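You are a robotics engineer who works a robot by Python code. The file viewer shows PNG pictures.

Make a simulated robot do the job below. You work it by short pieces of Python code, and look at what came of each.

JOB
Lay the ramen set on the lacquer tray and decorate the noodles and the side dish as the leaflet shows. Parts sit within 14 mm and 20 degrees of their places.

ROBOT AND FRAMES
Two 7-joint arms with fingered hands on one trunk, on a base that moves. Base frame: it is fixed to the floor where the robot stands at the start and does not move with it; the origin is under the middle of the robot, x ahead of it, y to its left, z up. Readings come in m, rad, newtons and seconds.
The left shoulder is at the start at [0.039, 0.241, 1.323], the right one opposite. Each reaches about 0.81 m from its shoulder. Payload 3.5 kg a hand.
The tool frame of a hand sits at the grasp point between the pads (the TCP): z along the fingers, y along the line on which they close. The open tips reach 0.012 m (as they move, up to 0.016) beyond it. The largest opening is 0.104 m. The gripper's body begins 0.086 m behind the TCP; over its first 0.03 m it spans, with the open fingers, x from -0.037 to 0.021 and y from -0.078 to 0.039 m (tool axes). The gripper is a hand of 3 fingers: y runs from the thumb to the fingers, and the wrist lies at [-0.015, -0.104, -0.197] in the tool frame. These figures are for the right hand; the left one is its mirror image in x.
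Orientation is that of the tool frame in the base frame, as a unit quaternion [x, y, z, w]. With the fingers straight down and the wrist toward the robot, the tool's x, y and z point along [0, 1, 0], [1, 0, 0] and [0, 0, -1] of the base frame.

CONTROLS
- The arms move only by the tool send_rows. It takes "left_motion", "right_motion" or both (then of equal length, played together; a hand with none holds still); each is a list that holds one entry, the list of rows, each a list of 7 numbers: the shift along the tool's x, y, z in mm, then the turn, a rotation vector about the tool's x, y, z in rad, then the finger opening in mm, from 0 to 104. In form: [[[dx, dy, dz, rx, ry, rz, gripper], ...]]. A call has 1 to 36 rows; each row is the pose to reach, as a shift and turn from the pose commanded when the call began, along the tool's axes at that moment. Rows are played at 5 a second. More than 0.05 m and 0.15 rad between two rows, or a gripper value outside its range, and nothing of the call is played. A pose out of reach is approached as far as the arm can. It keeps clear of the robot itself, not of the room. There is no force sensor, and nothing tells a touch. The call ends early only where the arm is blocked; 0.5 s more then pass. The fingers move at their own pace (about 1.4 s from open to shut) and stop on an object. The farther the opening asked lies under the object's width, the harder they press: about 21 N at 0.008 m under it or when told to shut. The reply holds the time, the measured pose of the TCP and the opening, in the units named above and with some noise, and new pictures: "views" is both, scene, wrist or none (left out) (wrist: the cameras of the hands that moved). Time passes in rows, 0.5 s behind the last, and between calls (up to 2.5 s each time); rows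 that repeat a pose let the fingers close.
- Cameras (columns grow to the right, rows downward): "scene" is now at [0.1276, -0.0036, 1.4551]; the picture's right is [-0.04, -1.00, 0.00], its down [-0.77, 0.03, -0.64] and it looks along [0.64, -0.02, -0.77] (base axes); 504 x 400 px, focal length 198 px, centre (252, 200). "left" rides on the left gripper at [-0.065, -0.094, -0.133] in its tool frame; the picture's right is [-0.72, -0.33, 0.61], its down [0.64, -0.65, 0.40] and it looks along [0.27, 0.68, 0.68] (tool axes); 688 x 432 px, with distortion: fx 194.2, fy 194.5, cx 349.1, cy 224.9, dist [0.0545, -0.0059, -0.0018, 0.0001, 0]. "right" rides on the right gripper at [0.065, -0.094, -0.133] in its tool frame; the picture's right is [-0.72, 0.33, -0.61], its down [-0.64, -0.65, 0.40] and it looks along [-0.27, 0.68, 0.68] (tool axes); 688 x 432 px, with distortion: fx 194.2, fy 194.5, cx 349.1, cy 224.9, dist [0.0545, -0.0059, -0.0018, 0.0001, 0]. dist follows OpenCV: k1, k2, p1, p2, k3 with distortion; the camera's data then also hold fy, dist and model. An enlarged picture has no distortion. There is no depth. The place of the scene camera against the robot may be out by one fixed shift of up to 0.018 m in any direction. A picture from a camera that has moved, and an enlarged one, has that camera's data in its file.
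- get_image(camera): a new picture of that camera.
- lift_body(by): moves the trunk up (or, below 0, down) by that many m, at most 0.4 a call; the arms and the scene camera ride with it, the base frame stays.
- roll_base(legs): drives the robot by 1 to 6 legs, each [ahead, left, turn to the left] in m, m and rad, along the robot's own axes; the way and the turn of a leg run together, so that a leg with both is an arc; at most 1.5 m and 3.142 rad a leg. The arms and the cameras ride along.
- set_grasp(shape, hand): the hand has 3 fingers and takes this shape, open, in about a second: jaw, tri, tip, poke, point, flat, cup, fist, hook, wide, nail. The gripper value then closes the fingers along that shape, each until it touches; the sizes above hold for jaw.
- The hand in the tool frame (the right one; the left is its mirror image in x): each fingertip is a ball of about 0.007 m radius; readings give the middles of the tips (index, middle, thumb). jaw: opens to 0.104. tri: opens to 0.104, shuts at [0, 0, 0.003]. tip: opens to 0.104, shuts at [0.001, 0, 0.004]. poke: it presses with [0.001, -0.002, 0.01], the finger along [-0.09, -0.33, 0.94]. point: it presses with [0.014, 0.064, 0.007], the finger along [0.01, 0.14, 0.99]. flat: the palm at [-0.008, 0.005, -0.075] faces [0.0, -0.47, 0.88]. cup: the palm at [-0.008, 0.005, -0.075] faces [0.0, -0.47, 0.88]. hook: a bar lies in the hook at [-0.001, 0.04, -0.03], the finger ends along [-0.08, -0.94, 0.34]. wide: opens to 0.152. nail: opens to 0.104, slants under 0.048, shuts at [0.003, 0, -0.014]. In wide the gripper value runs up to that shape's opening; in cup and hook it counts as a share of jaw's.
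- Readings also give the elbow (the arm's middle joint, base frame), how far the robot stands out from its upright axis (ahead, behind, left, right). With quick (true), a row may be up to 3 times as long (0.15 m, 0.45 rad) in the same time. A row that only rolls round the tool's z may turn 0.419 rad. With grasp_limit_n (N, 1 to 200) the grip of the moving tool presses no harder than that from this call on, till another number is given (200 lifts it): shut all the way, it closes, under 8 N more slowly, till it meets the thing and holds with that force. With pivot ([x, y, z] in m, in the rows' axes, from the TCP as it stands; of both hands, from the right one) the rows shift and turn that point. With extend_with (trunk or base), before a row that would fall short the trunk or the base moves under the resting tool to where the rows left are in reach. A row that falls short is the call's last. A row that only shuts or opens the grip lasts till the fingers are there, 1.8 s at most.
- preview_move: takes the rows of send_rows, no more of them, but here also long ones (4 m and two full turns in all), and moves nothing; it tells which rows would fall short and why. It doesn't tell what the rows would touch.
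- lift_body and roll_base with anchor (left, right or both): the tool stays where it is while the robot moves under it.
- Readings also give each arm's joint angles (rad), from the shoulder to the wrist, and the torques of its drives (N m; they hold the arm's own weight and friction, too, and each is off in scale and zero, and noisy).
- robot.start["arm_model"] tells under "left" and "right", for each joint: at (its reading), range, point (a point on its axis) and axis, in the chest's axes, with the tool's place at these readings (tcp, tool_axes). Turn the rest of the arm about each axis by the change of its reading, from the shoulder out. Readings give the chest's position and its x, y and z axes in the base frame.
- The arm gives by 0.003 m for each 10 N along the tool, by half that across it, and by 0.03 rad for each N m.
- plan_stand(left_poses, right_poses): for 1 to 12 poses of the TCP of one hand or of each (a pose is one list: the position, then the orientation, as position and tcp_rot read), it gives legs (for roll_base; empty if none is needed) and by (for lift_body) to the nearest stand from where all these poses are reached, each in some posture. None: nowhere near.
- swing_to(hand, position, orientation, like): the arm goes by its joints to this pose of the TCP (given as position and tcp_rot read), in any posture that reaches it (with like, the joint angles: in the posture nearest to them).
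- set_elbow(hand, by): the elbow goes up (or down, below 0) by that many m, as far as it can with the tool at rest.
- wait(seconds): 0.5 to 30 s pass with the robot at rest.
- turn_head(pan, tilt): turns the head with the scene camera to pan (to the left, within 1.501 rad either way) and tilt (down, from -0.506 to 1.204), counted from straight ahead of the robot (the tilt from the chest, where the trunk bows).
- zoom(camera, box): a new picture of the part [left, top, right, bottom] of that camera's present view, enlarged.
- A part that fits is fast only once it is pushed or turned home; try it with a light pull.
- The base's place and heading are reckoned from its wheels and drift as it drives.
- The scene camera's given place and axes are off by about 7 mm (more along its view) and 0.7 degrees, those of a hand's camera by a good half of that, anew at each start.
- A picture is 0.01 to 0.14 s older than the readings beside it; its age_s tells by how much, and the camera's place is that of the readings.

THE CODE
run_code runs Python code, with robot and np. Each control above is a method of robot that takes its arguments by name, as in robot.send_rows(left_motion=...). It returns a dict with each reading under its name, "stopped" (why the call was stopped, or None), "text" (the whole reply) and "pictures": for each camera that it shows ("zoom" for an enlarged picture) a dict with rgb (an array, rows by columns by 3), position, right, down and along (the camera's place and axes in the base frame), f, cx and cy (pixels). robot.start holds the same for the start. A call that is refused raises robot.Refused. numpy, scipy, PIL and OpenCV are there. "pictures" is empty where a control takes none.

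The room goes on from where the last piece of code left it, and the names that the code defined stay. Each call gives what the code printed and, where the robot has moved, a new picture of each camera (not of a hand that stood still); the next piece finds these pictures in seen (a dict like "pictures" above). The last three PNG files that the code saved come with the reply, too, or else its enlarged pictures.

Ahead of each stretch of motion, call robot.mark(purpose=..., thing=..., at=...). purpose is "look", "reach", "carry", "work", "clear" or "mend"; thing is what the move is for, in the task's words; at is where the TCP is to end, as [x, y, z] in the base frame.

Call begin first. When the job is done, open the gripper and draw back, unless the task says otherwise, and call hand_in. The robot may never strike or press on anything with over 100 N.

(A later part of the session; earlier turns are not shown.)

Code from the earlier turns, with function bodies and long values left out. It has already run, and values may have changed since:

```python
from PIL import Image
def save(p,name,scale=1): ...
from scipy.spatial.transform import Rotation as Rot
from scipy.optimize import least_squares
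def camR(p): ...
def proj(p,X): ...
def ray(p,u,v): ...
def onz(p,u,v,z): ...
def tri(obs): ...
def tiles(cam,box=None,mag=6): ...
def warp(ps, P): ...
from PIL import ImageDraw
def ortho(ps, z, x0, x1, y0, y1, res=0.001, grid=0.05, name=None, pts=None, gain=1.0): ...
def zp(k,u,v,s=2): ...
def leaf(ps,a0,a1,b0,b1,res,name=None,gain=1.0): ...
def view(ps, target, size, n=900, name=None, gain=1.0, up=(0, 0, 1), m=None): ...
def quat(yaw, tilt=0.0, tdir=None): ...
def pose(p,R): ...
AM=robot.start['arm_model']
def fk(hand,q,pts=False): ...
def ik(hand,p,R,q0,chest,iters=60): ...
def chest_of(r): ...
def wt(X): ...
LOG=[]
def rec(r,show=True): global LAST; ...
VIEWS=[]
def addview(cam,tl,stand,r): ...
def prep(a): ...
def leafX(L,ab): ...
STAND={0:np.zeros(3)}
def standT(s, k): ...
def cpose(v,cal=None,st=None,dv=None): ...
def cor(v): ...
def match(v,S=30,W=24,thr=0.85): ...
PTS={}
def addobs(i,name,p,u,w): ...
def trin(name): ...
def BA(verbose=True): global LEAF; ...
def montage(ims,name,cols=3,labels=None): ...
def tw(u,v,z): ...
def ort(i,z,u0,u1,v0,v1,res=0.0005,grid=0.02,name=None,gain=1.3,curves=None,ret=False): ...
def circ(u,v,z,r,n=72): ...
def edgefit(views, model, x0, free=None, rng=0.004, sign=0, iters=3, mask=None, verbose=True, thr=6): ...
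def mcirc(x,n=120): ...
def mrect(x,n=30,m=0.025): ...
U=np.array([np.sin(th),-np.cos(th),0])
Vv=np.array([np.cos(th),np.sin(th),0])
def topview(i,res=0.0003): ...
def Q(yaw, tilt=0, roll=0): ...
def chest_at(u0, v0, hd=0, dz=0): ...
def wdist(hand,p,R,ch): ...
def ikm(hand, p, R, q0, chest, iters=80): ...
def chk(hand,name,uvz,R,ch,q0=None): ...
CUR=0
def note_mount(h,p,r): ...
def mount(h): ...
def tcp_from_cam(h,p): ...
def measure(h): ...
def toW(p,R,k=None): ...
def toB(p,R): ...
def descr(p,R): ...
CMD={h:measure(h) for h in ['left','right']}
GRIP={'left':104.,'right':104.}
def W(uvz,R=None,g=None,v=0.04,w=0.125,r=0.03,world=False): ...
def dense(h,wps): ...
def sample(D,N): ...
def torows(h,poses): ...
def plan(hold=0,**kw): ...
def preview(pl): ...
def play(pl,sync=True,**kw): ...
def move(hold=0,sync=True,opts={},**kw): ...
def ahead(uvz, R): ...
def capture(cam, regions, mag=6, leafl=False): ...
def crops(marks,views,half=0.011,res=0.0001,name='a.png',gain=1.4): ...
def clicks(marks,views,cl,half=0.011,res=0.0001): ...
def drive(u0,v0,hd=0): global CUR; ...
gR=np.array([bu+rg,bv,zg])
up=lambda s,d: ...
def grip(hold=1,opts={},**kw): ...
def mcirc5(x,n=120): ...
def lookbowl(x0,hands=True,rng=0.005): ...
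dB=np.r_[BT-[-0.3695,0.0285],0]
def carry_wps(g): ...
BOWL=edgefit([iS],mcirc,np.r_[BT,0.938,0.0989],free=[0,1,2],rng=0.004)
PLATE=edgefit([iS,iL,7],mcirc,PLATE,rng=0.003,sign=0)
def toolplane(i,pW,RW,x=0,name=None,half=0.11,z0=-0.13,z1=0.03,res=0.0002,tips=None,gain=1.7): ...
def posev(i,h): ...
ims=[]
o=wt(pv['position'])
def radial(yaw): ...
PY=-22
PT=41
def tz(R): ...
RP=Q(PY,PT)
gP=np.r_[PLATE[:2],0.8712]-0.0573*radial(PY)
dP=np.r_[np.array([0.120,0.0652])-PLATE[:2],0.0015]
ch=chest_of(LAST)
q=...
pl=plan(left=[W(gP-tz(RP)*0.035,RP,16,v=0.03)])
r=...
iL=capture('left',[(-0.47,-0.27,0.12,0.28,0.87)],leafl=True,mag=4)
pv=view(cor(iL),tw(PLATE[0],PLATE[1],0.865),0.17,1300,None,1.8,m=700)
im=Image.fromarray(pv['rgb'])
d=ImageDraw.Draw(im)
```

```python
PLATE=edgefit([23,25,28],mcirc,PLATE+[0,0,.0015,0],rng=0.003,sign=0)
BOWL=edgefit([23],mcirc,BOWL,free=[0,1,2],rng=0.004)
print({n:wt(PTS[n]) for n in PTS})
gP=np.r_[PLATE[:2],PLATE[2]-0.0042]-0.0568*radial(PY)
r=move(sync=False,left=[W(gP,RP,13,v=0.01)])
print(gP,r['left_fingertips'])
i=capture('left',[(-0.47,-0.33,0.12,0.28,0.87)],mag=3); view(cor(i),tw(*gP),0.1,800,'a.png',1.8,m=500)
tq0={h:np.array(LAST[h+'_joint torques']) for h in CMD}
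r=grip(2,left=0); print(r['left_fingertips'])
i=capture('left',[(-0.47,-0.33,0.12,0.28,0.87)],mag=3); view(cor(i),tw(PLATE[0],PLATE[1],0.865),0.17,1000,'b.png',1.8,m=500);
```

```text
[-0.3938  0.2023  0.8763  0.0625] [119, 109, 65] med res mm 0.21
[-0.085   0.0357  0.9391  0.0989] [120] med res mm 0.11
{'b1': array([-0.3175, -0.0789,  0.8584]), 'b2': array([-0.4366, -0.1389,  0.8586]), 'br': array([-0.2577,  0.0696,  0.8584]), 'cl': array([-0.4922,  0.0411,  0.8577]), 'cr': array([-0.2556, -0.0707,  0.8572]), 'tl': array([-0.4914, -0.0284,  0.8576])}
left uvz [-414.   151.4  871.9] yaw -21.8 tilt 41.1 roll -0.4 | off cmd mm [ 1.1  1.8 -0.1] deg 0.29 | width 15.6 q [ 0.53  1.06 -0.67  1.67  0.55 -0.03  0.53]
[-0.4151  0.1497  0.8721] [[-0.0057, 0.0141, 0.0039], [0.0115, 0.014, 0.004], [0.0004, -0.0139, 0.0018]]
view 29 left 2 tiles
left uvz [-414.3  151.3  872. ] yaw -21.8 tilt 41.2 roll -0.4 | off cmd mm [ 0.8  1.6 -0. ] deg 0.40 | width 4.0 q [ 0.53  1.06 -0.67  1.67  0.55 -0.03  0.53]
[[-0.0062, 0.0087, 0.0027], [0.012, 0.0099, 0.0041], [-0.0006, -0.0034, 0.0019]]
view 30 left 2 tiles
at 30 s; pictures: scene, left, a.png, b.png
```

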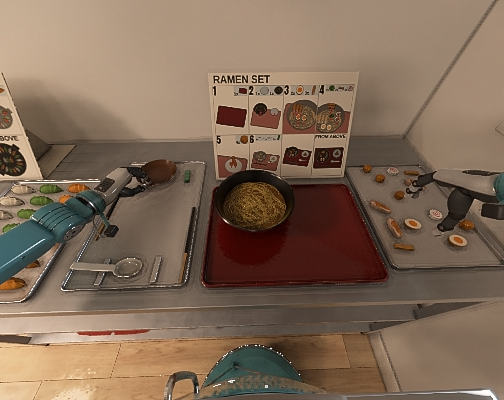

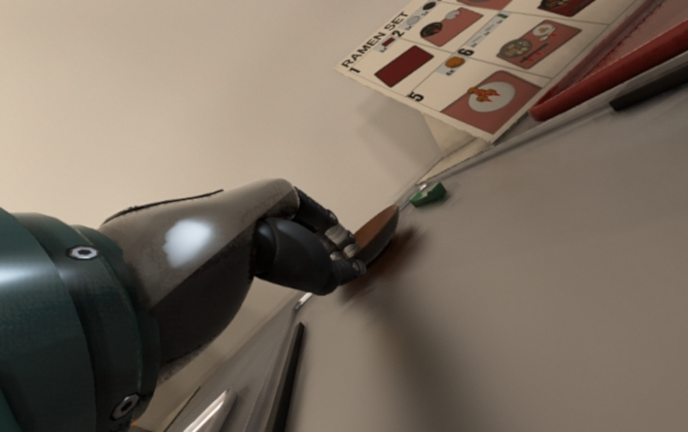

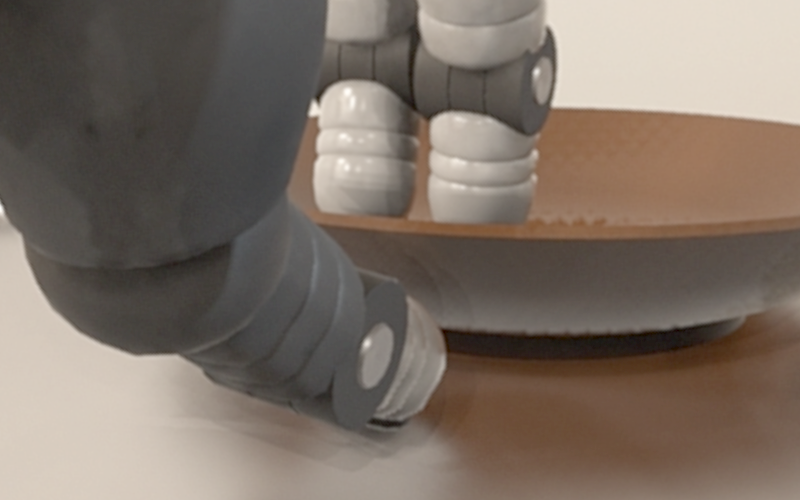

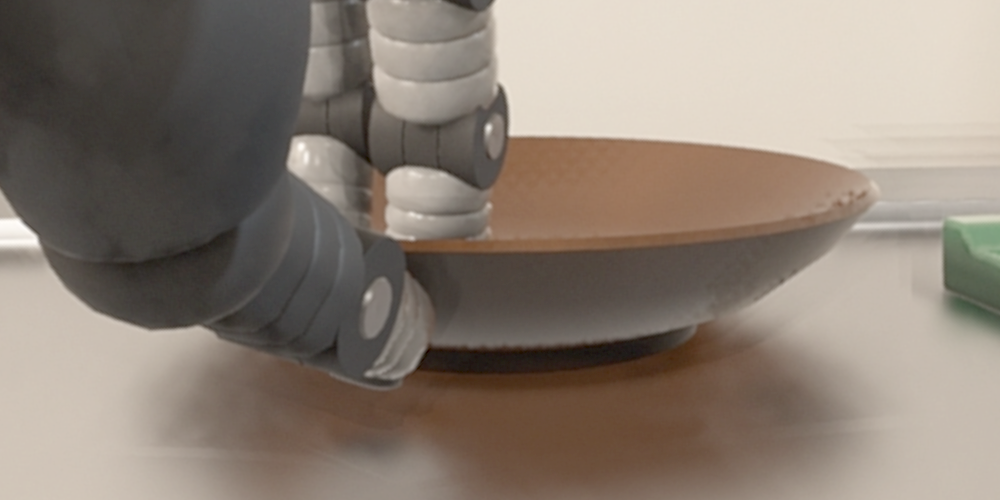

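```python
robot.mark(purpose='carry',thing='side dish',at=[float(a) for a in tw(*(gP+dP))])
r=move(sync=False,left=[W(gP+[0,-0.004,0.04],RP,v=0.009)]); print(r['left_fingertips'])
reg=[(-0.47,-0.31,0.12,0.28,0.91)]
i=capture('left',reg,mag=3); iS=capture('scene',reg)
view(cor(i),tw(PLATE[0],PLATE[1],0.9),0.17,1000,'a.png',1.8,m=600);view(cor(iS),tw(PLATE[0],PLATE[1],0.9),0.2,800,'b.png',1.5,m=600);
```

```text
left uvz [-415.3  146.5  912.2] yaw -21.7 tilt 41.0 roll -0.5 | off cmd mm [-0.2  0.8  0.1] deg 0.39 | width 3.6 q [ 0.55  1.14 -0.64  1.77  0.58 -0.11  0.56]
[[-0.0062, 0.01, 0.0045], [0.0108, 0.0095, 0.0042], [-0.0004, -0.003, 0.0007]]
view 31 left 2 tiles
view 32 scene 2 tiles
at 32 s; pictures: scene, left, a.png, b.png
```

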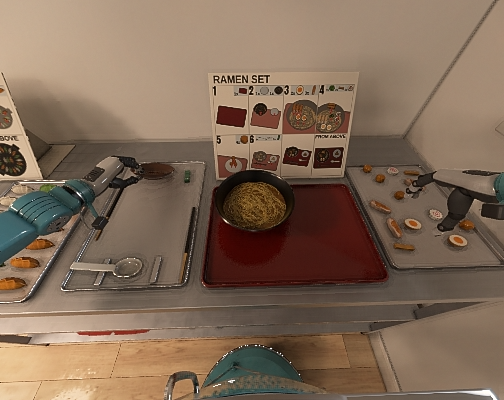

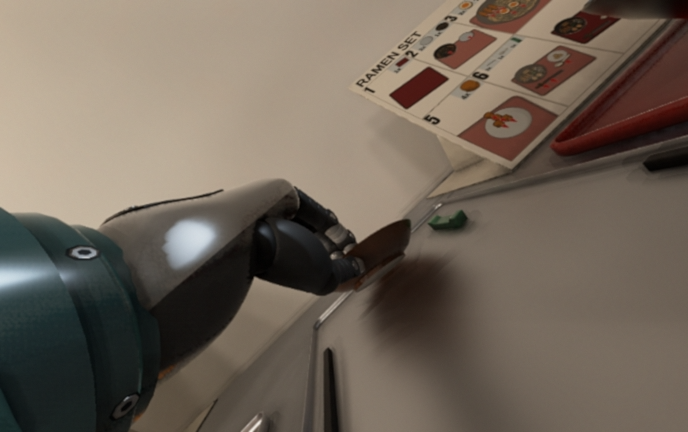

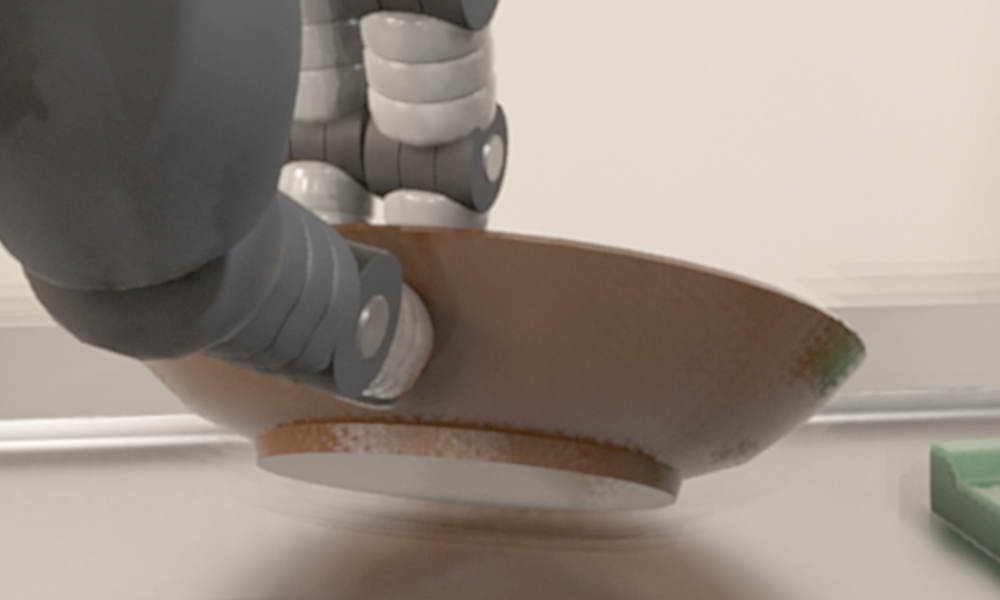

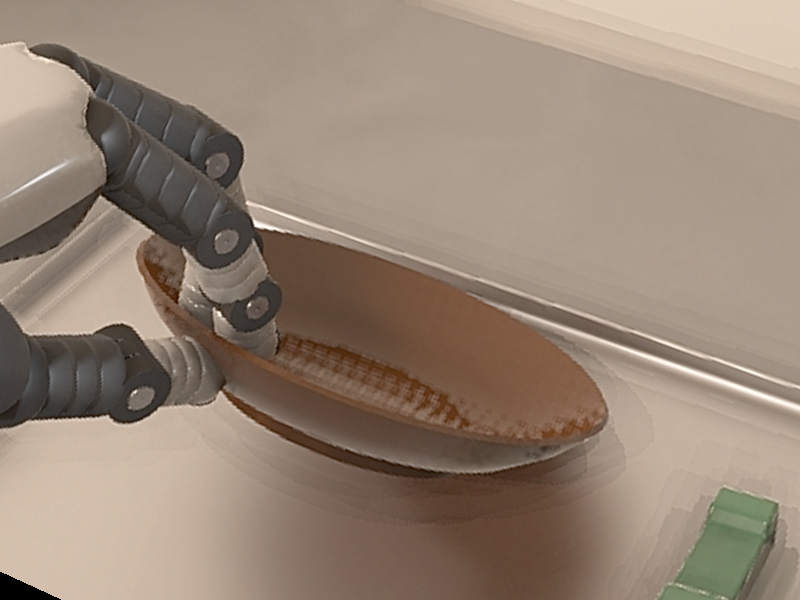

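```python
def disc(x,r,dz=0,n=120):
    # x: centre of the rim (3), rotation vector (2) in the table frame
    t=np.linspace(0,2*np.pi,n,endpoint=False); R=Rot.from_rotvec([x[3],x[4],0])
    return x[:3]+R.apply(np.c_[r*np.cos(t),r*np.sin(t),0*t+dz])
def fitpts(obs,x0,parts):
    # obs: list of (pic, part index, [(px,py)...]); distance to the projected curve
    def f(x):
        out=[]
        for pv,k,pts in obs:
            c=proj(pv,tw(*disc(x,*parts[k],n=1500).T)); out+= [np.min(np.linalg.norm(c-np.array(q),axis=1)) for q in pts]
        return np.array(out)
    s=least_squares(f,x0,x_scale=[.001]*3+[.02]*2,diff_step=None,jac='3-point'); print(s.x,np.round(s.fun,1)); return s.x
pa=view(cor(i),tw(PLATE[0],PLATE[1],0.9),0.17,1000,None,1.8,m=600); pb=view(cor(iS),tw(PLATE[0],PLATE[1],0.9),0.2,800,None,1.5,m=600)
obs=[(pa,0,[(400,226),(500,232),(600,245),(700,267),(800,302),(865,350)]),(pb,0,[(137,256),(300,234),(400,260),(500,305),(580,365),(608,415),(560,443),(450,433),(350,404),(250,362),(160,295)])]
ax=np.cross([0,0,1.],radial(PY))*0.35
xp=fitpts(obs,np.r_[PLATE[0],PLATE[1]-0.005,0.896,ax[:2]],[(0.0625,0)])
print('tilt',np.degrees(np.linalg.norm(xp[3:])),'foot low',disc(xp,0.036,-0.0255)[:,2].min(),'rim low',disc(xp,0.0625)[:,2].min())
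```

```text
[-0.3979  0.1959  0.895  -0.4437  0.1463] [1.1 1.5 2.9 1.7 1.3 3.1 2.  3.9 1.1 2.5 0.3 2.  0.7 0.8 1.4 3.9 0.5]
tilt 26.770618065575402 foot low 0.8560547187147796 rim low 0.8668855411432811
at 32 s; pictures: none, as the robot has not moved
```

```python
r=move(sync=False,left=[W(gP+[0.005,-0.012,0.075],Q(PY,58),v=0.01,w=0.07)]); print(r['left_fingertips'],'elbow',wt(toW(np.array(r['left_elbow']),RP)[0]))
reg=[(-0.47,-0.31,0.10,0.28,0.94)]
i=capture('left',reg,mag=3); iS=capture('scene',reg)
tg=tw(PLATE[0],PLATE[1]-0.01,0.94)
pa=view(cor(i),tg,0.17,1000,'a.png',1.8,m=600);pb=view(cor(iS),tg,0.2,800,'b.png',1.5,m=600);
```

```text
left uvz [-410.4  138.1  945.7] yaw -21.6 tilt 57.9 roll -0.4 | off cmd mm [-0.3  0.4 -1.3] deg 0.26 | width 3.0 q [ 0.25  0.96 -0.27  1.79  0.46  0.11  0.49]
[[-0.0074, 0.0094, 0.0041], [0.0108, 0.0095, 0.0042], [-0.0004, -0.003, 0.0007]] elbow [-0.576  -0.3324  0.9815]
view 33 left 3 tiles
view 34 scene 2 tiles
at 34 s; pictures: scene, left, a.png, b.png
```

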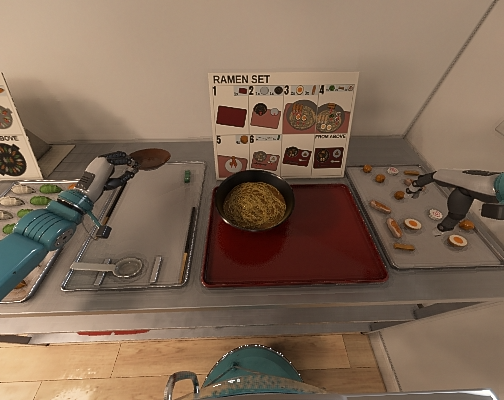

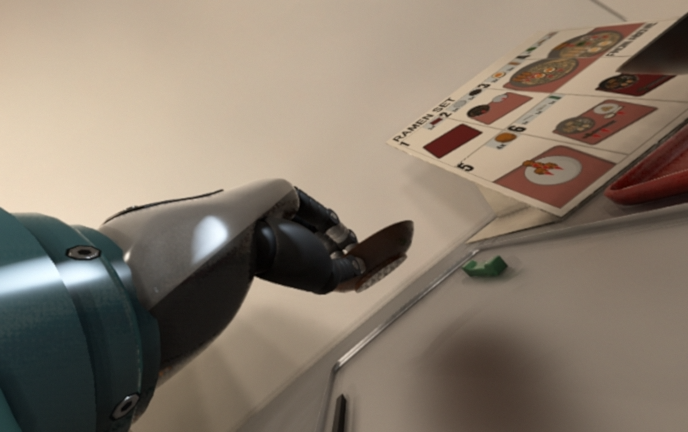

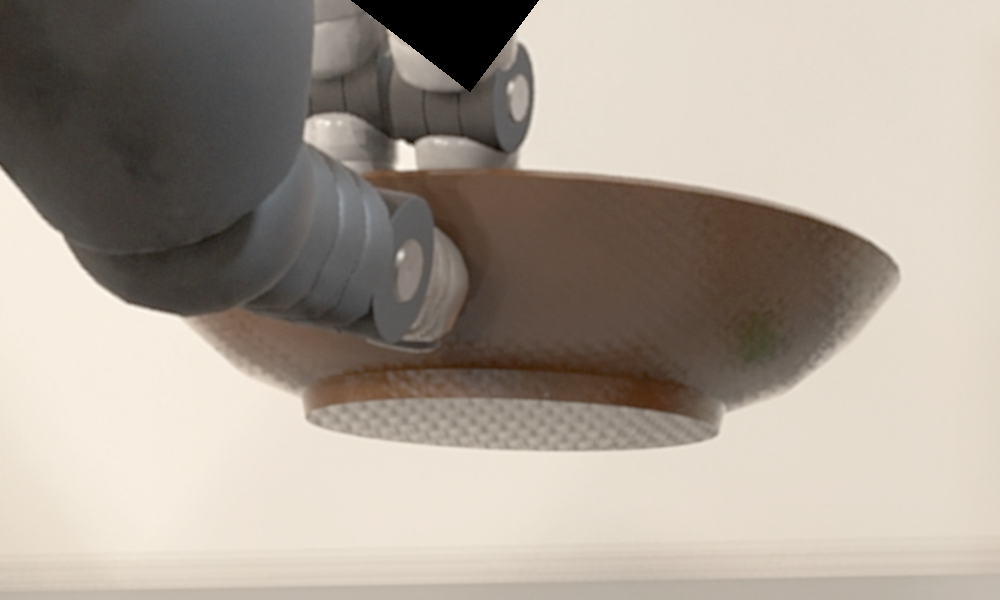

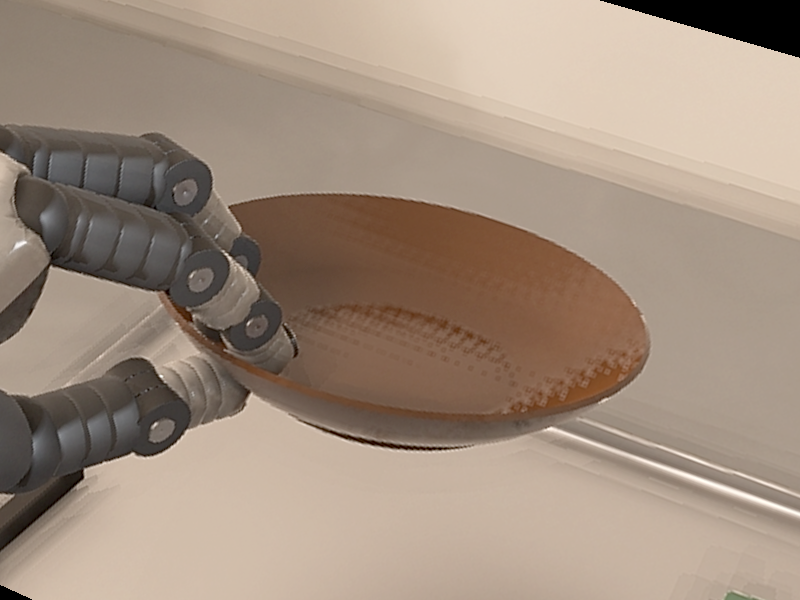

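```python
def chestW(r=None):
    r=r or LAST; cp,cR=chest_of(r); Rs,ts=standT(STAND[CUR],CUR); return Rs@cp+ts,Rs@cR
def simarm(h,poses,q0=None,k=0.0,ch=None):
    ch=ch or chestW(); q=np.array(LAST[h+'_joint angles'] if q0 is None else q0,float); lo,hi=np.array(AM[h]['range']).T; out=[]
    for p,R,g in poses:
        pc=ch[1].T@(p-ch[0]); Rc=ch[1].T@R.as_matrix()
        for it in range(8):
            t,Rt,P,A=fk(h,q,True); e=np.r_[pc-t,0.3*Rot.from_matrix(Rc@Rt.T).as_rotvec()]
            J=np.r_[np.cross(A,t-P).T,0.3*A.T]; dq=J.T@np.linalg.solve(J@J.T+1e-5*np.eye(6),e)*(0.4 if it<4 else 1)
            if k and it<6:
                n=np.linalg.svd(J)[2][-1]; gq=np.exp(-(q-lo)*4)-np.exp(-(hi-q)*4); dq=dq+n*(n@gq)*k
            q=np.clip(q+dq,lo,hi)
        out.append((q.copy(),wt((ch[1]@P.T).T+ch[0]),np.linalg.norm(e)))
    return out
# test on the right hand's last move
k0=[i for i,l in enumerate(LOG) if abs(l['right_width']-0.031)<0.0015 and l['time_s']>17][0]
sv=CMD['right']; CMD['right']=toB(tw(*(gR+dB)),Q(90,25))
pt=plan(right=[W(gR+dB+up(1,0.06),v=0.02,r=0.02),W((0.275,-0.04,0.97),Q(0),80)]); CMD['right']=sv
for k in [0,0.03,0.2]: print(k,simarm('right',pt['right'],LOG[k0]['right_joint angles'],k)[-1][0].round(2))
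print('real',LAST['right_joint angles'])
gPd=gP+np.r_[np.array([0.120,0.0652])-PLATE[:2],0.001]
wps=[W((-0.33,0.095,1.02),Q(PY,52),v=0.025,r=0.04),W((0.0,0.03,1.02),Q(PY,50),v=0.03,r=0.04),W(gPd+[0,0,0.12],Q(PY,50),v=0.025,r=0.03),W(gPd+[0,0,0.06],Q(PY,47),v=0.02)]
pl=plan(left=wps); preview(pl)
for k in [0,0.2]:
    s=simarm('left',pl['left'],k=k); print(k); 
    for q,P,e in s[::4]+[s[-1]]: print('  ',q.round(2),'elbow',P[3].round(3),'wrist',P[5].round(3))
```

```text
0 [ 0.5   1.86 -0.45  2.38  1.15 -0.85  0.95]
0.03 [ 0.53  1.84 -0.48  2.38  1.15 -0.87  0.94]
0.2 [ 0.68  1.78 -0.59  2.38  1.15 -0.94  0.9 ]
real [0.496, 1.847, -0.445, 2.382, 1.145, -0.864, 0.953]
24 rows: every row is in reach
left fingertips at the last pose, as now bent (base frame): [[0.678, -0.225, 0.94], [0.681, -0.208, 0.94], [0.669, -0.218, 0.933]]
0
   [ 0.22  0.95 -0.24  1.85  0.46  0.05  0.48] elbow [-0.576 -0.336  0.98 ] wrist [-0.499 -0.067  0.973]
   [ 0.25  0.86 -0.15  2.22  0.41 -0.45  0.5 ] elbow [-0.561 -0.33   0.962] wrist [-0.428 -0.1    1.051]
   [ 0.37  0.5  -0.38  2.38  0.1  -0.83  0.47] elbow [-0.471 -0.293  0.901] wrist [-0.315 -0.125  1.062]
   [ 0.41  0.13 -0.67  2.33 -0.27 -1.01  0.42] elbow [-0.357 -0.278  0.873] wrist [-0.199 -0.147  1.064]
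   [ 0.4  -0.18 -0.9   2.11 -0.62 -1.01  0.47] elbow [-0.26  -0.289  0.879] wrist [-0.086 -0.168  1.063]
   [ 0.35 -0.35 -1.01  1.8  -0.89 -0.91  0.67] elbow [-0.209 -0.309  0.892] wrist [-0.    -0.183  1.03 ]
   [ 0.31 -0.32 -1.01  1.71 -0.95 -0.85  0.77] elbow [-0.217 -0.318  0.887] wrist [ 0.004 -0.182  0.991]
0.2
   [ 0.22  0.95 -0.24  1.85  0.46  0.05  0.48] elbow [-0.576 -0.336  0.98 ] wrist [-0.499 -0.067  0.973]
   [ 0.25  0.86 -0.15  2.22  0.41 -0.45  0.51] elbow [-0.561 -0.33   0.963] wrist [-0.428 -0.1    1.051]
   [ 0.38  0.51 -0.39  2.38  0.09 -0.83  0.49] elbow [-0.474 -0.292  0.904] wrist [-0.315 -0.125  1.062]
   [ 0.47  0.19 -0.72  2.33 -0.3  -1.03  0.52] elbow [-0.375 -0.264  0.88 ] wrist [-0.199 -0.147  1.064]
   [ 0.6  -0.04 -1.03  2.11 -0.6  -1.16  0.71] elbow [-0.299 -0.235  0.893] wrist [-0.086 -0.168  1.063]
   [ 0.73 -0.18 -1.27  1.8  -0.74 -1.23  1.01] elbow [-0.255 -0.211  0.918] wrist [-0.    -0.183  1.03 ]
   [ 0.75 -0.14 -1.35  1.71 -0.74 -1.22  1.15] elbow [-0.265 -0.206  0.918] wrist [ 0.004 -0.182  0.991]
at 34 s; pictures: scene
```

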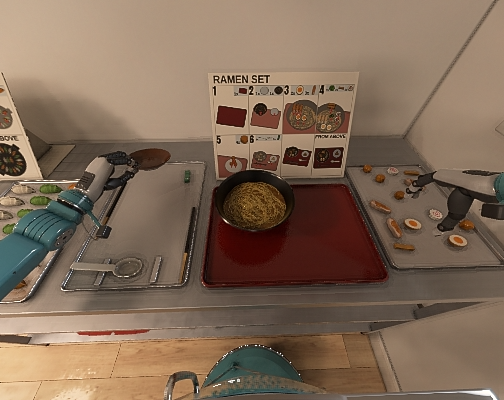

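```python
def swivel(h,by,q0=None,ch=None):
    ch=ch or chestW(); q=np.array(LAST[h+'_joint angles'] if q0 is None else q0,float); t0,R0,P,A=fk(h,q,True); z0=(ch[1]@P[3])[2]
    for it in range(300):
        t,Rt,P,A=fk(h,q,True); e=np.r_[t0-t,0.3*Rot.from_matrix(R0@Rt.T).as_rotvec()]; J=np.r_[np.cross(A,t-P).T,0.3*A.T]
        n=np.linalg.svd(J)[2][-1]; dz=(ch[1]@(np.cross(A[:3],P[3]-P[:3]).T@n[:3]))[2]; rem=by-((ch[1]@P[3])[2]-z0)
        if abs(rem)<1e-3: break
        q=q+np.linalg.pinv(J)@e+n*np.clip(rem/dz,-.02,.02)
    return q
for by in [0.08,0.13]:
    q1=swivel('left',by); s=simarm('left',pl['left']+[(tw(*gPd),Q(PY,43),0)],q1); print(by)
    for q,P,e in s[::5]+[s[-1]]: print('  ',q.round(2),'elbow',P[3].round(3),'wrist',P[5].round(3))
```

```text
0.08
   [ 0.66  1.25 -0.94  1.85  1.61  0.41 -0.42] elbow [-0.615 -0.305  1.066] wrist [-0.499 -0.067  0.973]
   [ 0.98  1.27 -1.13  2.29  2.71  0.6  -1.46] elbow [-0.616 -0.284  1.091] wrist [-0.401 -0.108  1.059]
   [ 1.07  0.78 -1.28  2.38  2.82  1.11 -1.8 ] elbow [-0.529 -0.186  1.023] wrist [-0.257 -0.136  1.063]
   [ 1.1   0.23 -1.39  2.18  2.72  1.43 -1.93] elbow [-0.379 -0.13   0.985] wrist [-0.112 -0.163  1.066]
   [ 1.05 -0.12 -1.51  1.8   2.59  1.44 -1.85] elbow [-0.272 -0.144  0.973] wrist [-0.    -0.183  1.03 ]
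   [ 0.93 -0.11 -1.6   1.59  2.55  1.31 -1.69] elbow [-0.274 -0.168  0.946] wrist [ 0.006 -0.177  0.946]
0.13
   [ 1.37  1.3  -1.79  1.85  1.72  0.63 -0.37] elbow [-0.619 -0.276  1.116] wrist [-0.499 -0.067  0.973]
   [ 1.58  1.29 -1.8   2.29  2.57  0.69 -1.19] elbow [-0.618 -0.267  1.137] wrist [-0.401 -0.108  1.059]
   [ 1.56  0.8  -1.8   2.38  2.79  1.24 -1.42] elbow [-0.532 -0.148  1.114] wrist [-0.257 -0.136  1.063]
   [ 1.49  0.24 -1.72  2.18  2.86  1.57 -1.54] elbow [-0.38  -0.084  1.083] wrist [-0.113 -0.164  1.066]
   [ 1.38 -0.14 -1.75  1.8   2.83  1.58 -1.53] elbow [-0.267 -0.1    1.052] wrist [-0.    -0.183  1.03 ]
   [ 1.23 -0.16 -1.87  1.59  2.79  1.46 -1.41] elbow [-0.261 -0.122  1.01 ] wrist [ 0.006 -0.177  0.946]
at 34 s; pictures: none, as the robot has not moved
```

```python
A1=(-0.34,0.085,1.025)
pl1=plan(left=[W(A1,Q(PY,44),v=0.025)]); s1=simarm('left',pl1['left']); print(s1[-1][0].round(2),s1[-1][1][3])
sv=CMD['left']; CMD['left']=toB(tw(*A1),Q(PY,44))
wps=[W((0.0,0.03,1.025),Q(PY,47),v=0.03,r=0.05),W(gPd+[0,0,0.12],Q(PY,47),v=0.025,r=0.03),W(gPd+[0,0,0.06],Q(PY,47),v=0.02)]
pl2=plan(left=wps); CMD['left']=sv
for by in [0.06,0.10]:
    q1=swivel('left',by,s1[-1][0]); s=simarm('left',pl2['left']+[(tw(*gPd),Q(PY,43),0)],q1); print(by)
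    for q,P,e in s[::4]+[s[-1]]: print('  ',q.round(2),'elbow',P[3].round(3),'wrist',P[5].round(3))
```

```text
[ 0.33  1.03 -0.18  2.29  0.54 -0.62  0.6 ] [-0.5922 -0.3202  1.0086]
0.06
   [ 0.53  1.2  -0.48  2.32  0.26 -0.58  0.99] elbow [-0.612 -0.308  1.056] wrist [-0.419 -0.109  1.094]
   [ 0.69  0.77 -0.7   2.43  0.05 -1.01  0.88] elbow [-0.533 -0.241  0.973] wrist [-0.306 -0.128  1.09 ]
   [ 0.76  0.35 -0.94  2.35 -0.24 -1.27  0.81] elbow [-0.418 -0.196  0.929] wrist [-0.192 -0.148  1.086]
   [ 0.79  0.01 -1.14  2.1  -0.5  -1.33  0.85] elbow [-0.313 -0.188  0.922] wrist [-0.081 -0.167  1.077]
   [ 0.75 -0.19 -1.27  1.8  -0.67 -1.27  0.99] elbow [-0.253 -0.205  0.923] wrist [ 0.001 -0.181  1.039]
   [ 0.66 -0.14 -1.34  1.59 -0.78 -1.12  1.21] elbow [-0.266 -0.228  0.904] wrist [ 0.006 -0.177  0.946]
   [ 0.66 -0.14 -1.34  1.59 -0.78 -1.12  1.21] elbow [-0.266 -0.228  0.904] wrist [ 0.006 -0.177  0.946]
0.1
   [ 0.86  1.33 -0.88  2.32  0.06 -0.55  1.3 ] elbow [-0.623 -0.301  1.1  ] wrist [-0.419 -0.109  1.094]
   [ 0.94  0.92 -1.    2.43 -0.03 -1.01  1.16] elbow [-0.561 -0.222  1.027] wrist [-0.306 -0.128  1.09 ]
   [ 0.99  0.47 -1.16  2.35 -0.23 -1.33  1.07] elbow [-0.449 -0.161  0.977] wrist [-0.192 -0.148  1.086]
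   [ 1.    0.09 -1.3   2.1  -0.41 -1.44  1.07] elbow [-0.336 -0.143  0.963] wrist [-0.081 -0.167  1.077]
   [ 0.96 -0.14 -1.42  1.8  -0.55 -1.4   1.18] elbow [-0.266 -0.16   0.957] wrist [ 0.001 -0.181  1.039]
   [ 0.85 -0.11 -1.52  1.59 -0.65 -1.26  1.37] elbow [-0.274 -0.185  0.932] wrist [ 0.006 -0.177  0.946]
   [ 0.85 -0.11 -1.52  1.59 -0.65 -1.26  1.37] elbow [-0.274 -0.185  0.932] wrist [ 0.006 -0.177  0.946]
at 34 s; pictures: none, as the robot has not moved
```

```python
def elb(h): return wt(toW(np.array(LAST[h+'_elbow']),RP)[0])
robot.mark(purpose='carry',thing='side dish',at=[float(a) for a in tw(*gPd)])
play(pl1,sync=False)
rec(robot.set_elbow(hand='left',by=0.135),False); print(elb('left'),LAST['left_joint angles'],LAST['stopped'])
pl2=plan(left=wps)
s=simarm('left',pl2['left']+[(tw(*gPd),Q(PY,43),0)])
for q,P,e in s[::4]+[s[-1]]: print('  ',q.round(2),'elbow',P[3].round(3),'wrist',P[5].round(3))
r=robot.preview_move(left_motion=[torows('left',pl2['left'])]); print(r['text'])
```

```text
left uvz [-340.5   85.8 1023.8] yaw -21.8 tilt 43.8 roll -0.3 | off cmd mm [-0.5  0.8 -1.2] deg 0.31 | width 3.1 q [ 0.34  1.04 -0.19  2.27  0.54 -0.6   0.6 ]
[-0.629  -0.2992  1.1442] [1.463, 1.4, -1.555, 2.271, -0.161, -0.492, 1.621] None
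   [ 1.46  1.37 -1.56  2.3  -0.16 -0.55  1.61] elbow [-0.624 -0.293  1.141] wrist [-0.419 -0.109  1.094]
   [ 1.45  1.01 -1.58  2.42 -0.15 -1.02  1.55] elbow [-0.575 -0.201  1.112] wrist [-0.306 -0.128  1.09 ]
   [ 1.42  0.56 -1.59  2.34 -0.18 -1.4   1.5 ] elbow [-0.47  -0.119  1.081] wrist [-0.192 -0.148  1.086]
   [ 1.39  0.15 -1.61  2.1  -0.23 -1.57  1.48] elbow [-0.35  -0.092  1.062] wrist [-0.081 -0.167  1.077]
   [ 1.32 -0.12 -1.69  1.8  -0.31 -1.55  1.54] elbow [-0.269 -0.107  1.041] wrist [ 0.001 -0.181  1.039]
   [ 1.17 -0.14 -1.83  1.58 -0.41 -1.42  1.69] elbow [-0.265 -0.131  1.   ] wrist [ 0.006 -0.177  0.946]
   [ 1.17 -0.14 -1.83  1.58 -0.41 -1.42  1.69] elbow [-0.265 -0.131  1.   ] wrist [ 0.006 -0.177  0.946]
every row is in reach
left fingertips at the last pose, as now bent (base frame): [[0.676, -0.225, 0.94], [0.681, -0.207, 0.94], [0.669, -0.217, 0.932]]
at 38 s; pictures: scene, left
```

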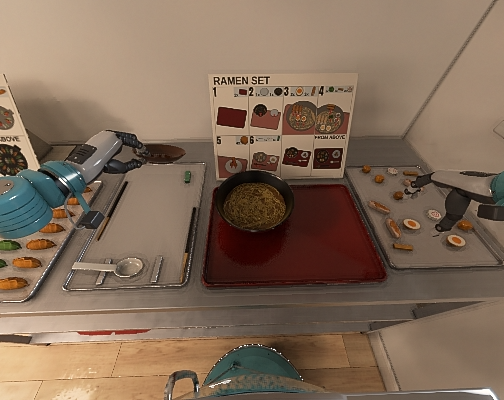

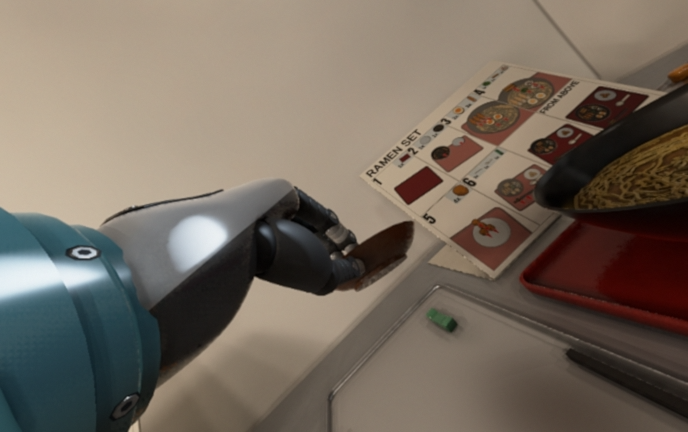

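```python
print(LAST['chest position'])
r=play(pl2,sync=False); print(elb('left'),r['left_fingertips'])
reg=[(0.04,0.2,-0.02,0.15,0.91)]
i=capture('left',reg,mag=3); iS=capture('scene',reg); iR=capture('right',reg,mag=4)
tg=tw(0.12,0.065,0.915)
pa=view(cor(i),tg,0.17,1000,'a.png',1.8,m=600);pb=view(cor(iS),tg,0.2,800,'b.png',1.5,m=600);pc=view(cor(iR),tg,0.2,800,'c.png',1.5,m=600)
```

```text
[0.2277, -0.1206, 1.1672]
left uvz [ 99.1  14.6 935.4] yaw -21.5 tilt 46.9 roll -0.4 | off cmd mm [0.4 2.1 2.4] deg 0.36 | width 3.1 q [ 1.09 -0.12 -1.62  1.7  -0.51 -1.43  1.45]
[-0.2724 -0.1368  0.981 ] [[-0.0055, 0.0089, 0.0028], [0.0112, 0.009, 0.0028], [-0.0007, -0.0026, 0.0026]]
view 35 left 2 tiles
view 36 scene 2 tiles
view 37 right 4 tiles
at 42 s; pictures: scene, left, a.png, b.png, c.png
```

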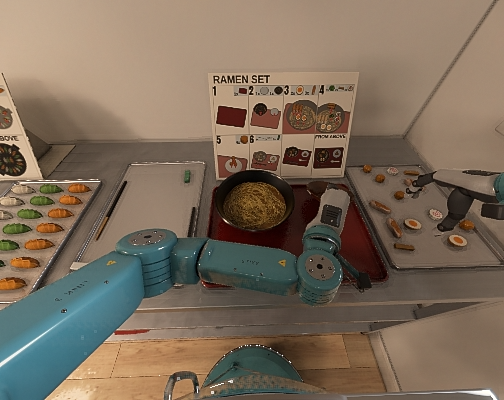

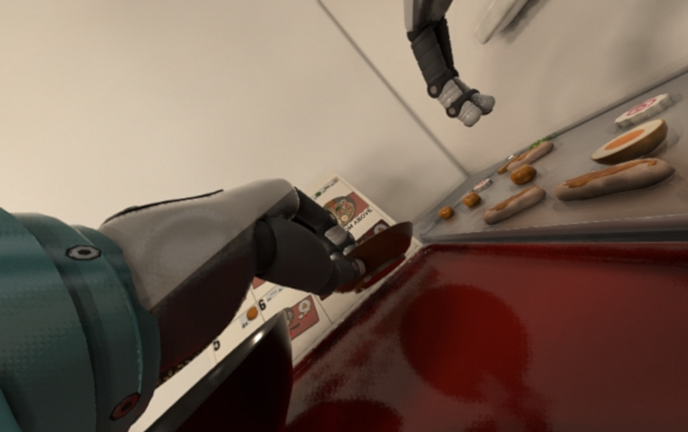

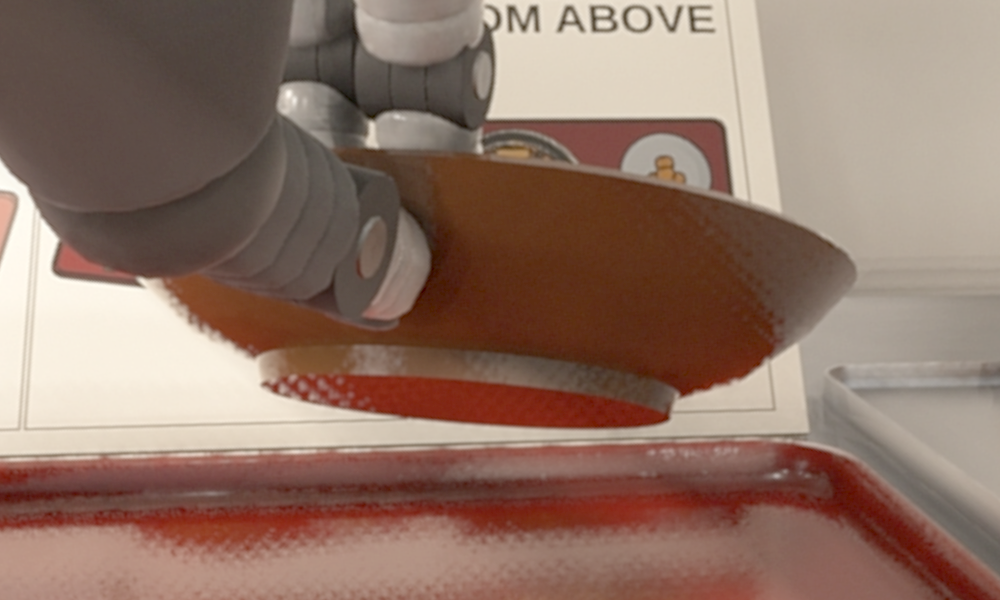

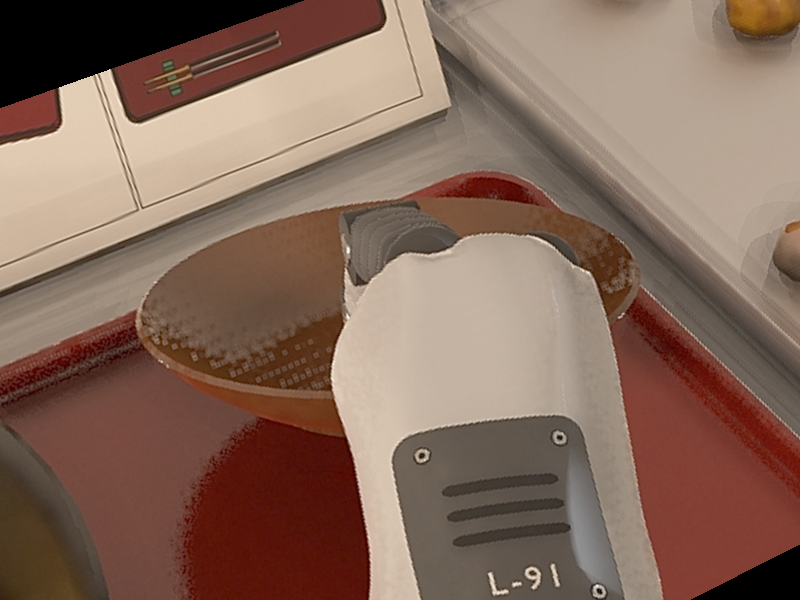

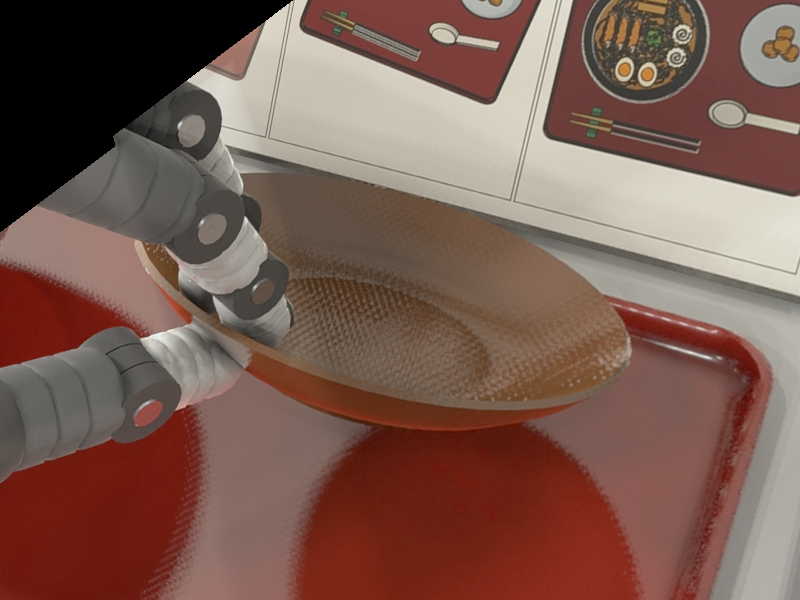

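```python
iLow=capture('left',[(0.24,0.49,-0.09,0.22,0.86)],mag=6)
r=move(sync=False,left=[W(gPd+[0,-0.002,0.03],Q(PY,45),v=0.012,r=0),W(gPd+[0,-0.001,-0.0005],Q(PY,42),v=0.006)]); print(elb('left'),r['left_fingertips'])
reg=[(0.04,0.2,-0.02,0.15,0.875)]
iS=capture('scene',reg); iR=capture('right',reg,mag=4)
x=edgefit([iS,iR],lambda x:mcirc5(x),[0.12,0.065,0.877,0.0625,0,0],free=[0,1,2,4,5],rng=0.005,iters=4,mask=lambda i,P:P[:,1]>0.03)
montage([ort(i,x[2],0.03,0.21,-0.03,0.15,res=0.0003,curves=[mcirc5(x)[0]]) for i in (iS,iR)],'a.png',2)
view(cor(iLow),tw(0.3,0.02,0.86),0.2,1400,'b.png',1.5,m=600);
```

```text
view 38 left 8 tiles
left uvz [ 98.4  13.4 874.1] yaw -21.5 tilt 42.4 roll -0.3 | off cmd mm [-0.3  1.9  1.6] deg 0.49 | width 3.2 q [ 0.96 -0.11 -1.61  1.59 -0.56 -1.32  1.46]
[-0.2701 -0.1624  0.9542] [[-0.0053, 0.0067, 0.0026], [0.0103, 0.009, 0.0023], [0.0, -0.0042, 0.002]]
view 39 scene 2 tiles
view 40 right 4 tiles
[ 0.1157  0.0628  0.8782  0.0625 -0.0116 -0.0074] [80, 60] med res mm 0.28
at 44 s; pictures: scene, left, a.png, b.png
```

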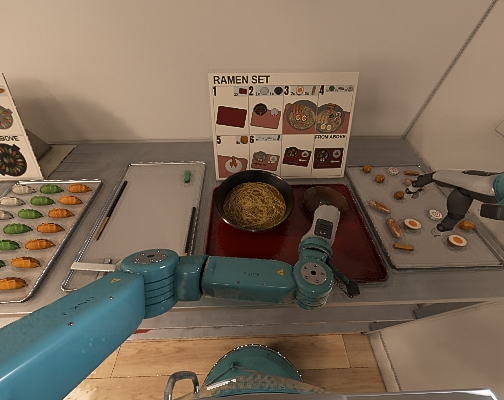

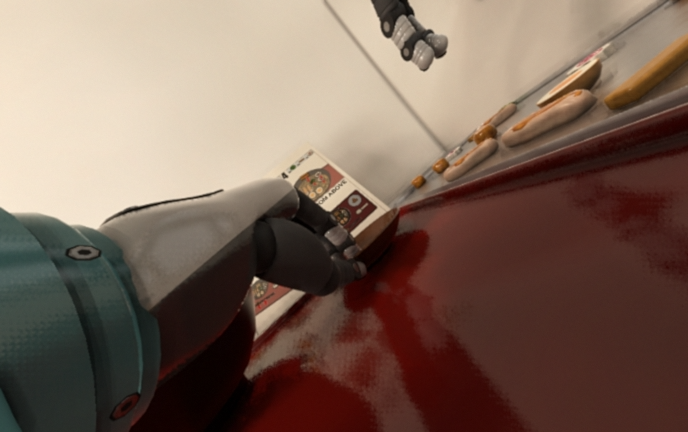

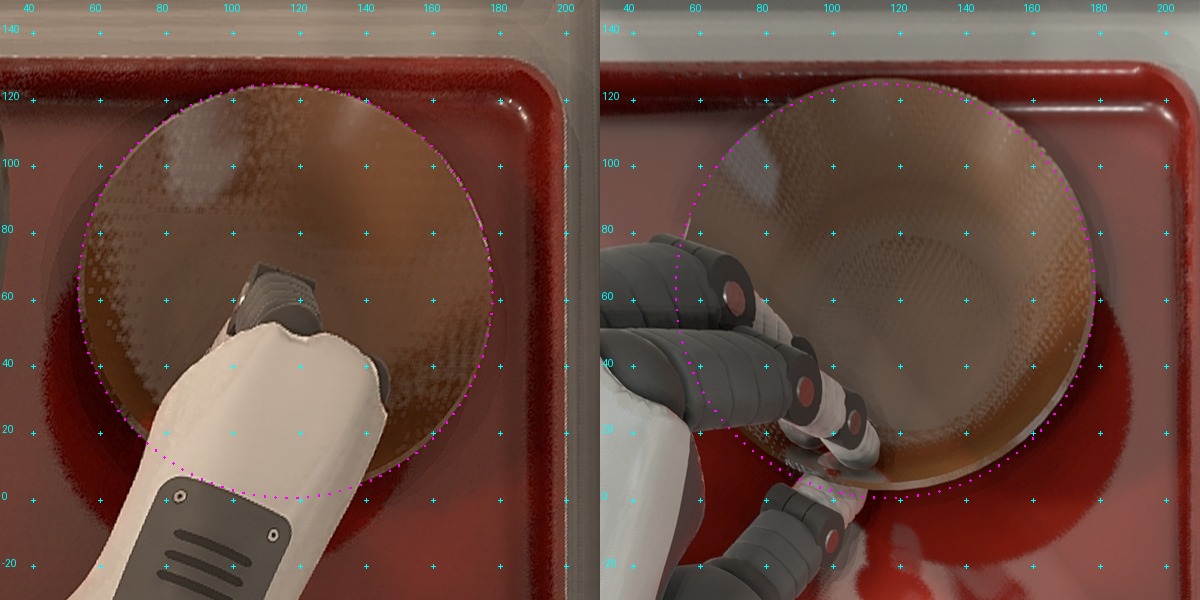

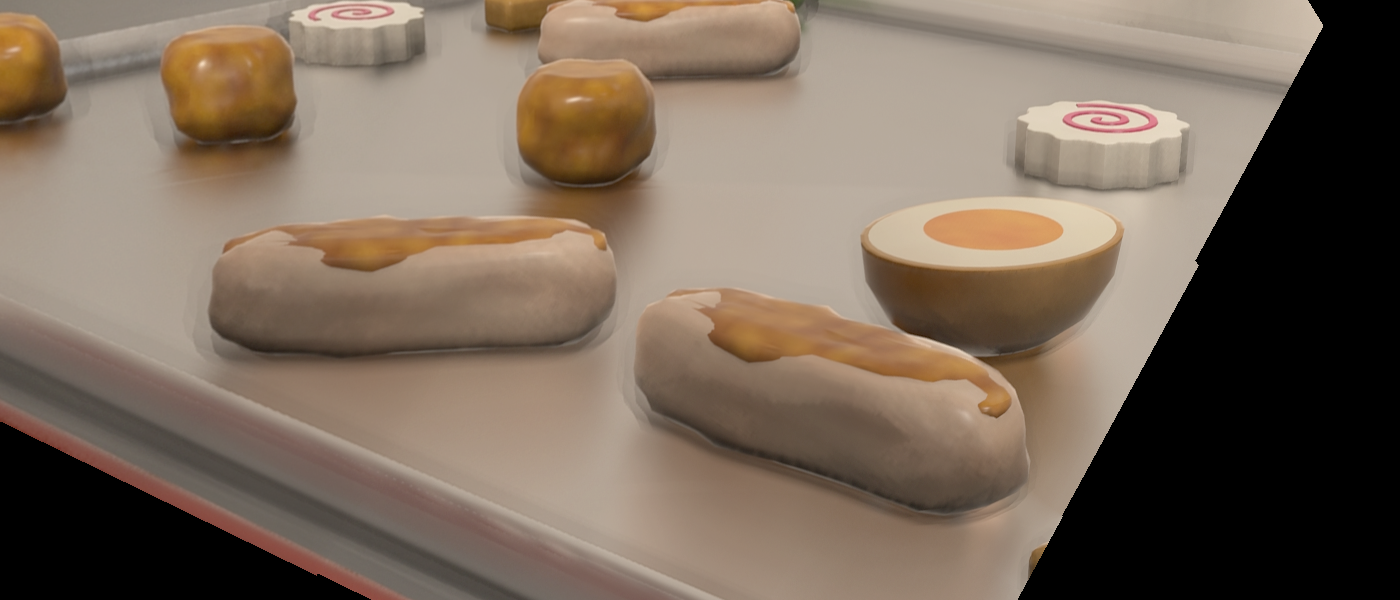

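```python
iLow2=capture('left',[(0.24,0.36,-0.09,0.09,0.86)],mag=6)
gP2=gPd+[0.0043,0.0008,-0.0005]
r=move(sync=False,left=[W(gP2,None,v=0.004)])
robot.mark(purpose='clear',thing='side dish',at=[float(a) for a in tw(-0.36,0.06,1.0)])
r=grip(1,left=13); CMD['left']=measure('left')
R1=Q(PY,42)
pl=plan(left=[W(gP2-tz(R1)*0.035+[0,0,0.001],R1,v=0.012,r=0.012),W((0.05,-0.02,1.03),Q(-28,28),25,v=0.035,r=0.06),W((-0.36,0.06,1.02),Q(-50,0),40)])
s=simarm('left',pl['left'])
for q,P,e in s[::4]+[s[-1]]: print('  ',q.round(2),'elbow',P[3].round(3),'wrist',P[5].round(3))
r=robot.preview_move(left_motion=[torows('left',pl['left'])]); print(r['text'])
if 'short' not in r['text']: play(pl)
```

```text
view 41 left 7 tiles
left uvz [102.9  14.2 873.7] yaw -21.5 tilt 42.2 roll -0.4 | off cmd mm [-0.1  0.9  1.2] deg 0.46 | width 4.0 q [ 0.96 -0.13 -1.61  1.57 -0.56 -1.32  1.46]
left uvz [102.6  14.5 873.7] yaw -21.5 tilt 42.2 roll -0.4 | off cmd mm [-0.4  1.2  1.2] deg 0.42 | width 11.4 q [ 0.96 -0.13 -1.61  1.57 -0.56 -1.32  1.46]
   [ 0.96 -0.12 -1.61  1.59 -0.56 -1.33  1.46] elbow [-0.271 -0.164  0.954] wrist [ 0.009 -0.178  0.954]
   [ 1.04 -0.07 -1.48  1.91 -0.31 -1.52  1.21] elbow [-0.286 -0.143  0.974] wrist [-0.02  -0.19   1.048]
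   [ 1.17  0.17 -1.06  2.23  0.33 -1.66  0.87] elbow [-0.361 -0.113  1.012] wrist [-0.131 -0.144  1.17 ]
   [ 1.12  0.64 -0.72  2.24  0.95 -1.48  0.48] elbow [-0.5   -0.156  1.034] wrist [-0.286 -0.076  1.196]
   [ 1.11  0.92 -0.55  1.89  1.43 -1.48 -0.12] elbow [-0.566 -0.203  1.07 ] wrist [-0.432 -0.005  1.215]
   [ 1.13  0.93 -0.54  1.83  1.46 -1.51 -0.2 ] elbow [-0.569 -0.204  1.073] wrist [-0.45   0.004  1.217]
every row is in reach
left fingertips at the last pose, as now bent (base frame): [[0.62, 0.229, 1.019], [0.631, 0.241, 1.017], [0.604, 0.248, 1.019]]
left uvz [-359.4   63.2 1020.7] yaw -50.4 tilt 0.1 roll 0.0 | off cmd mm [0.6 3.2 0.7] deg 0.41 | width 40.6 q [ 1.32  1.04 -0.84  1.81  1.58 -1.34 -0.2 ]
at 51 s; pictures: scene, left, 483_zoom.png, 484_zoom.png, 485_zoom.png
```

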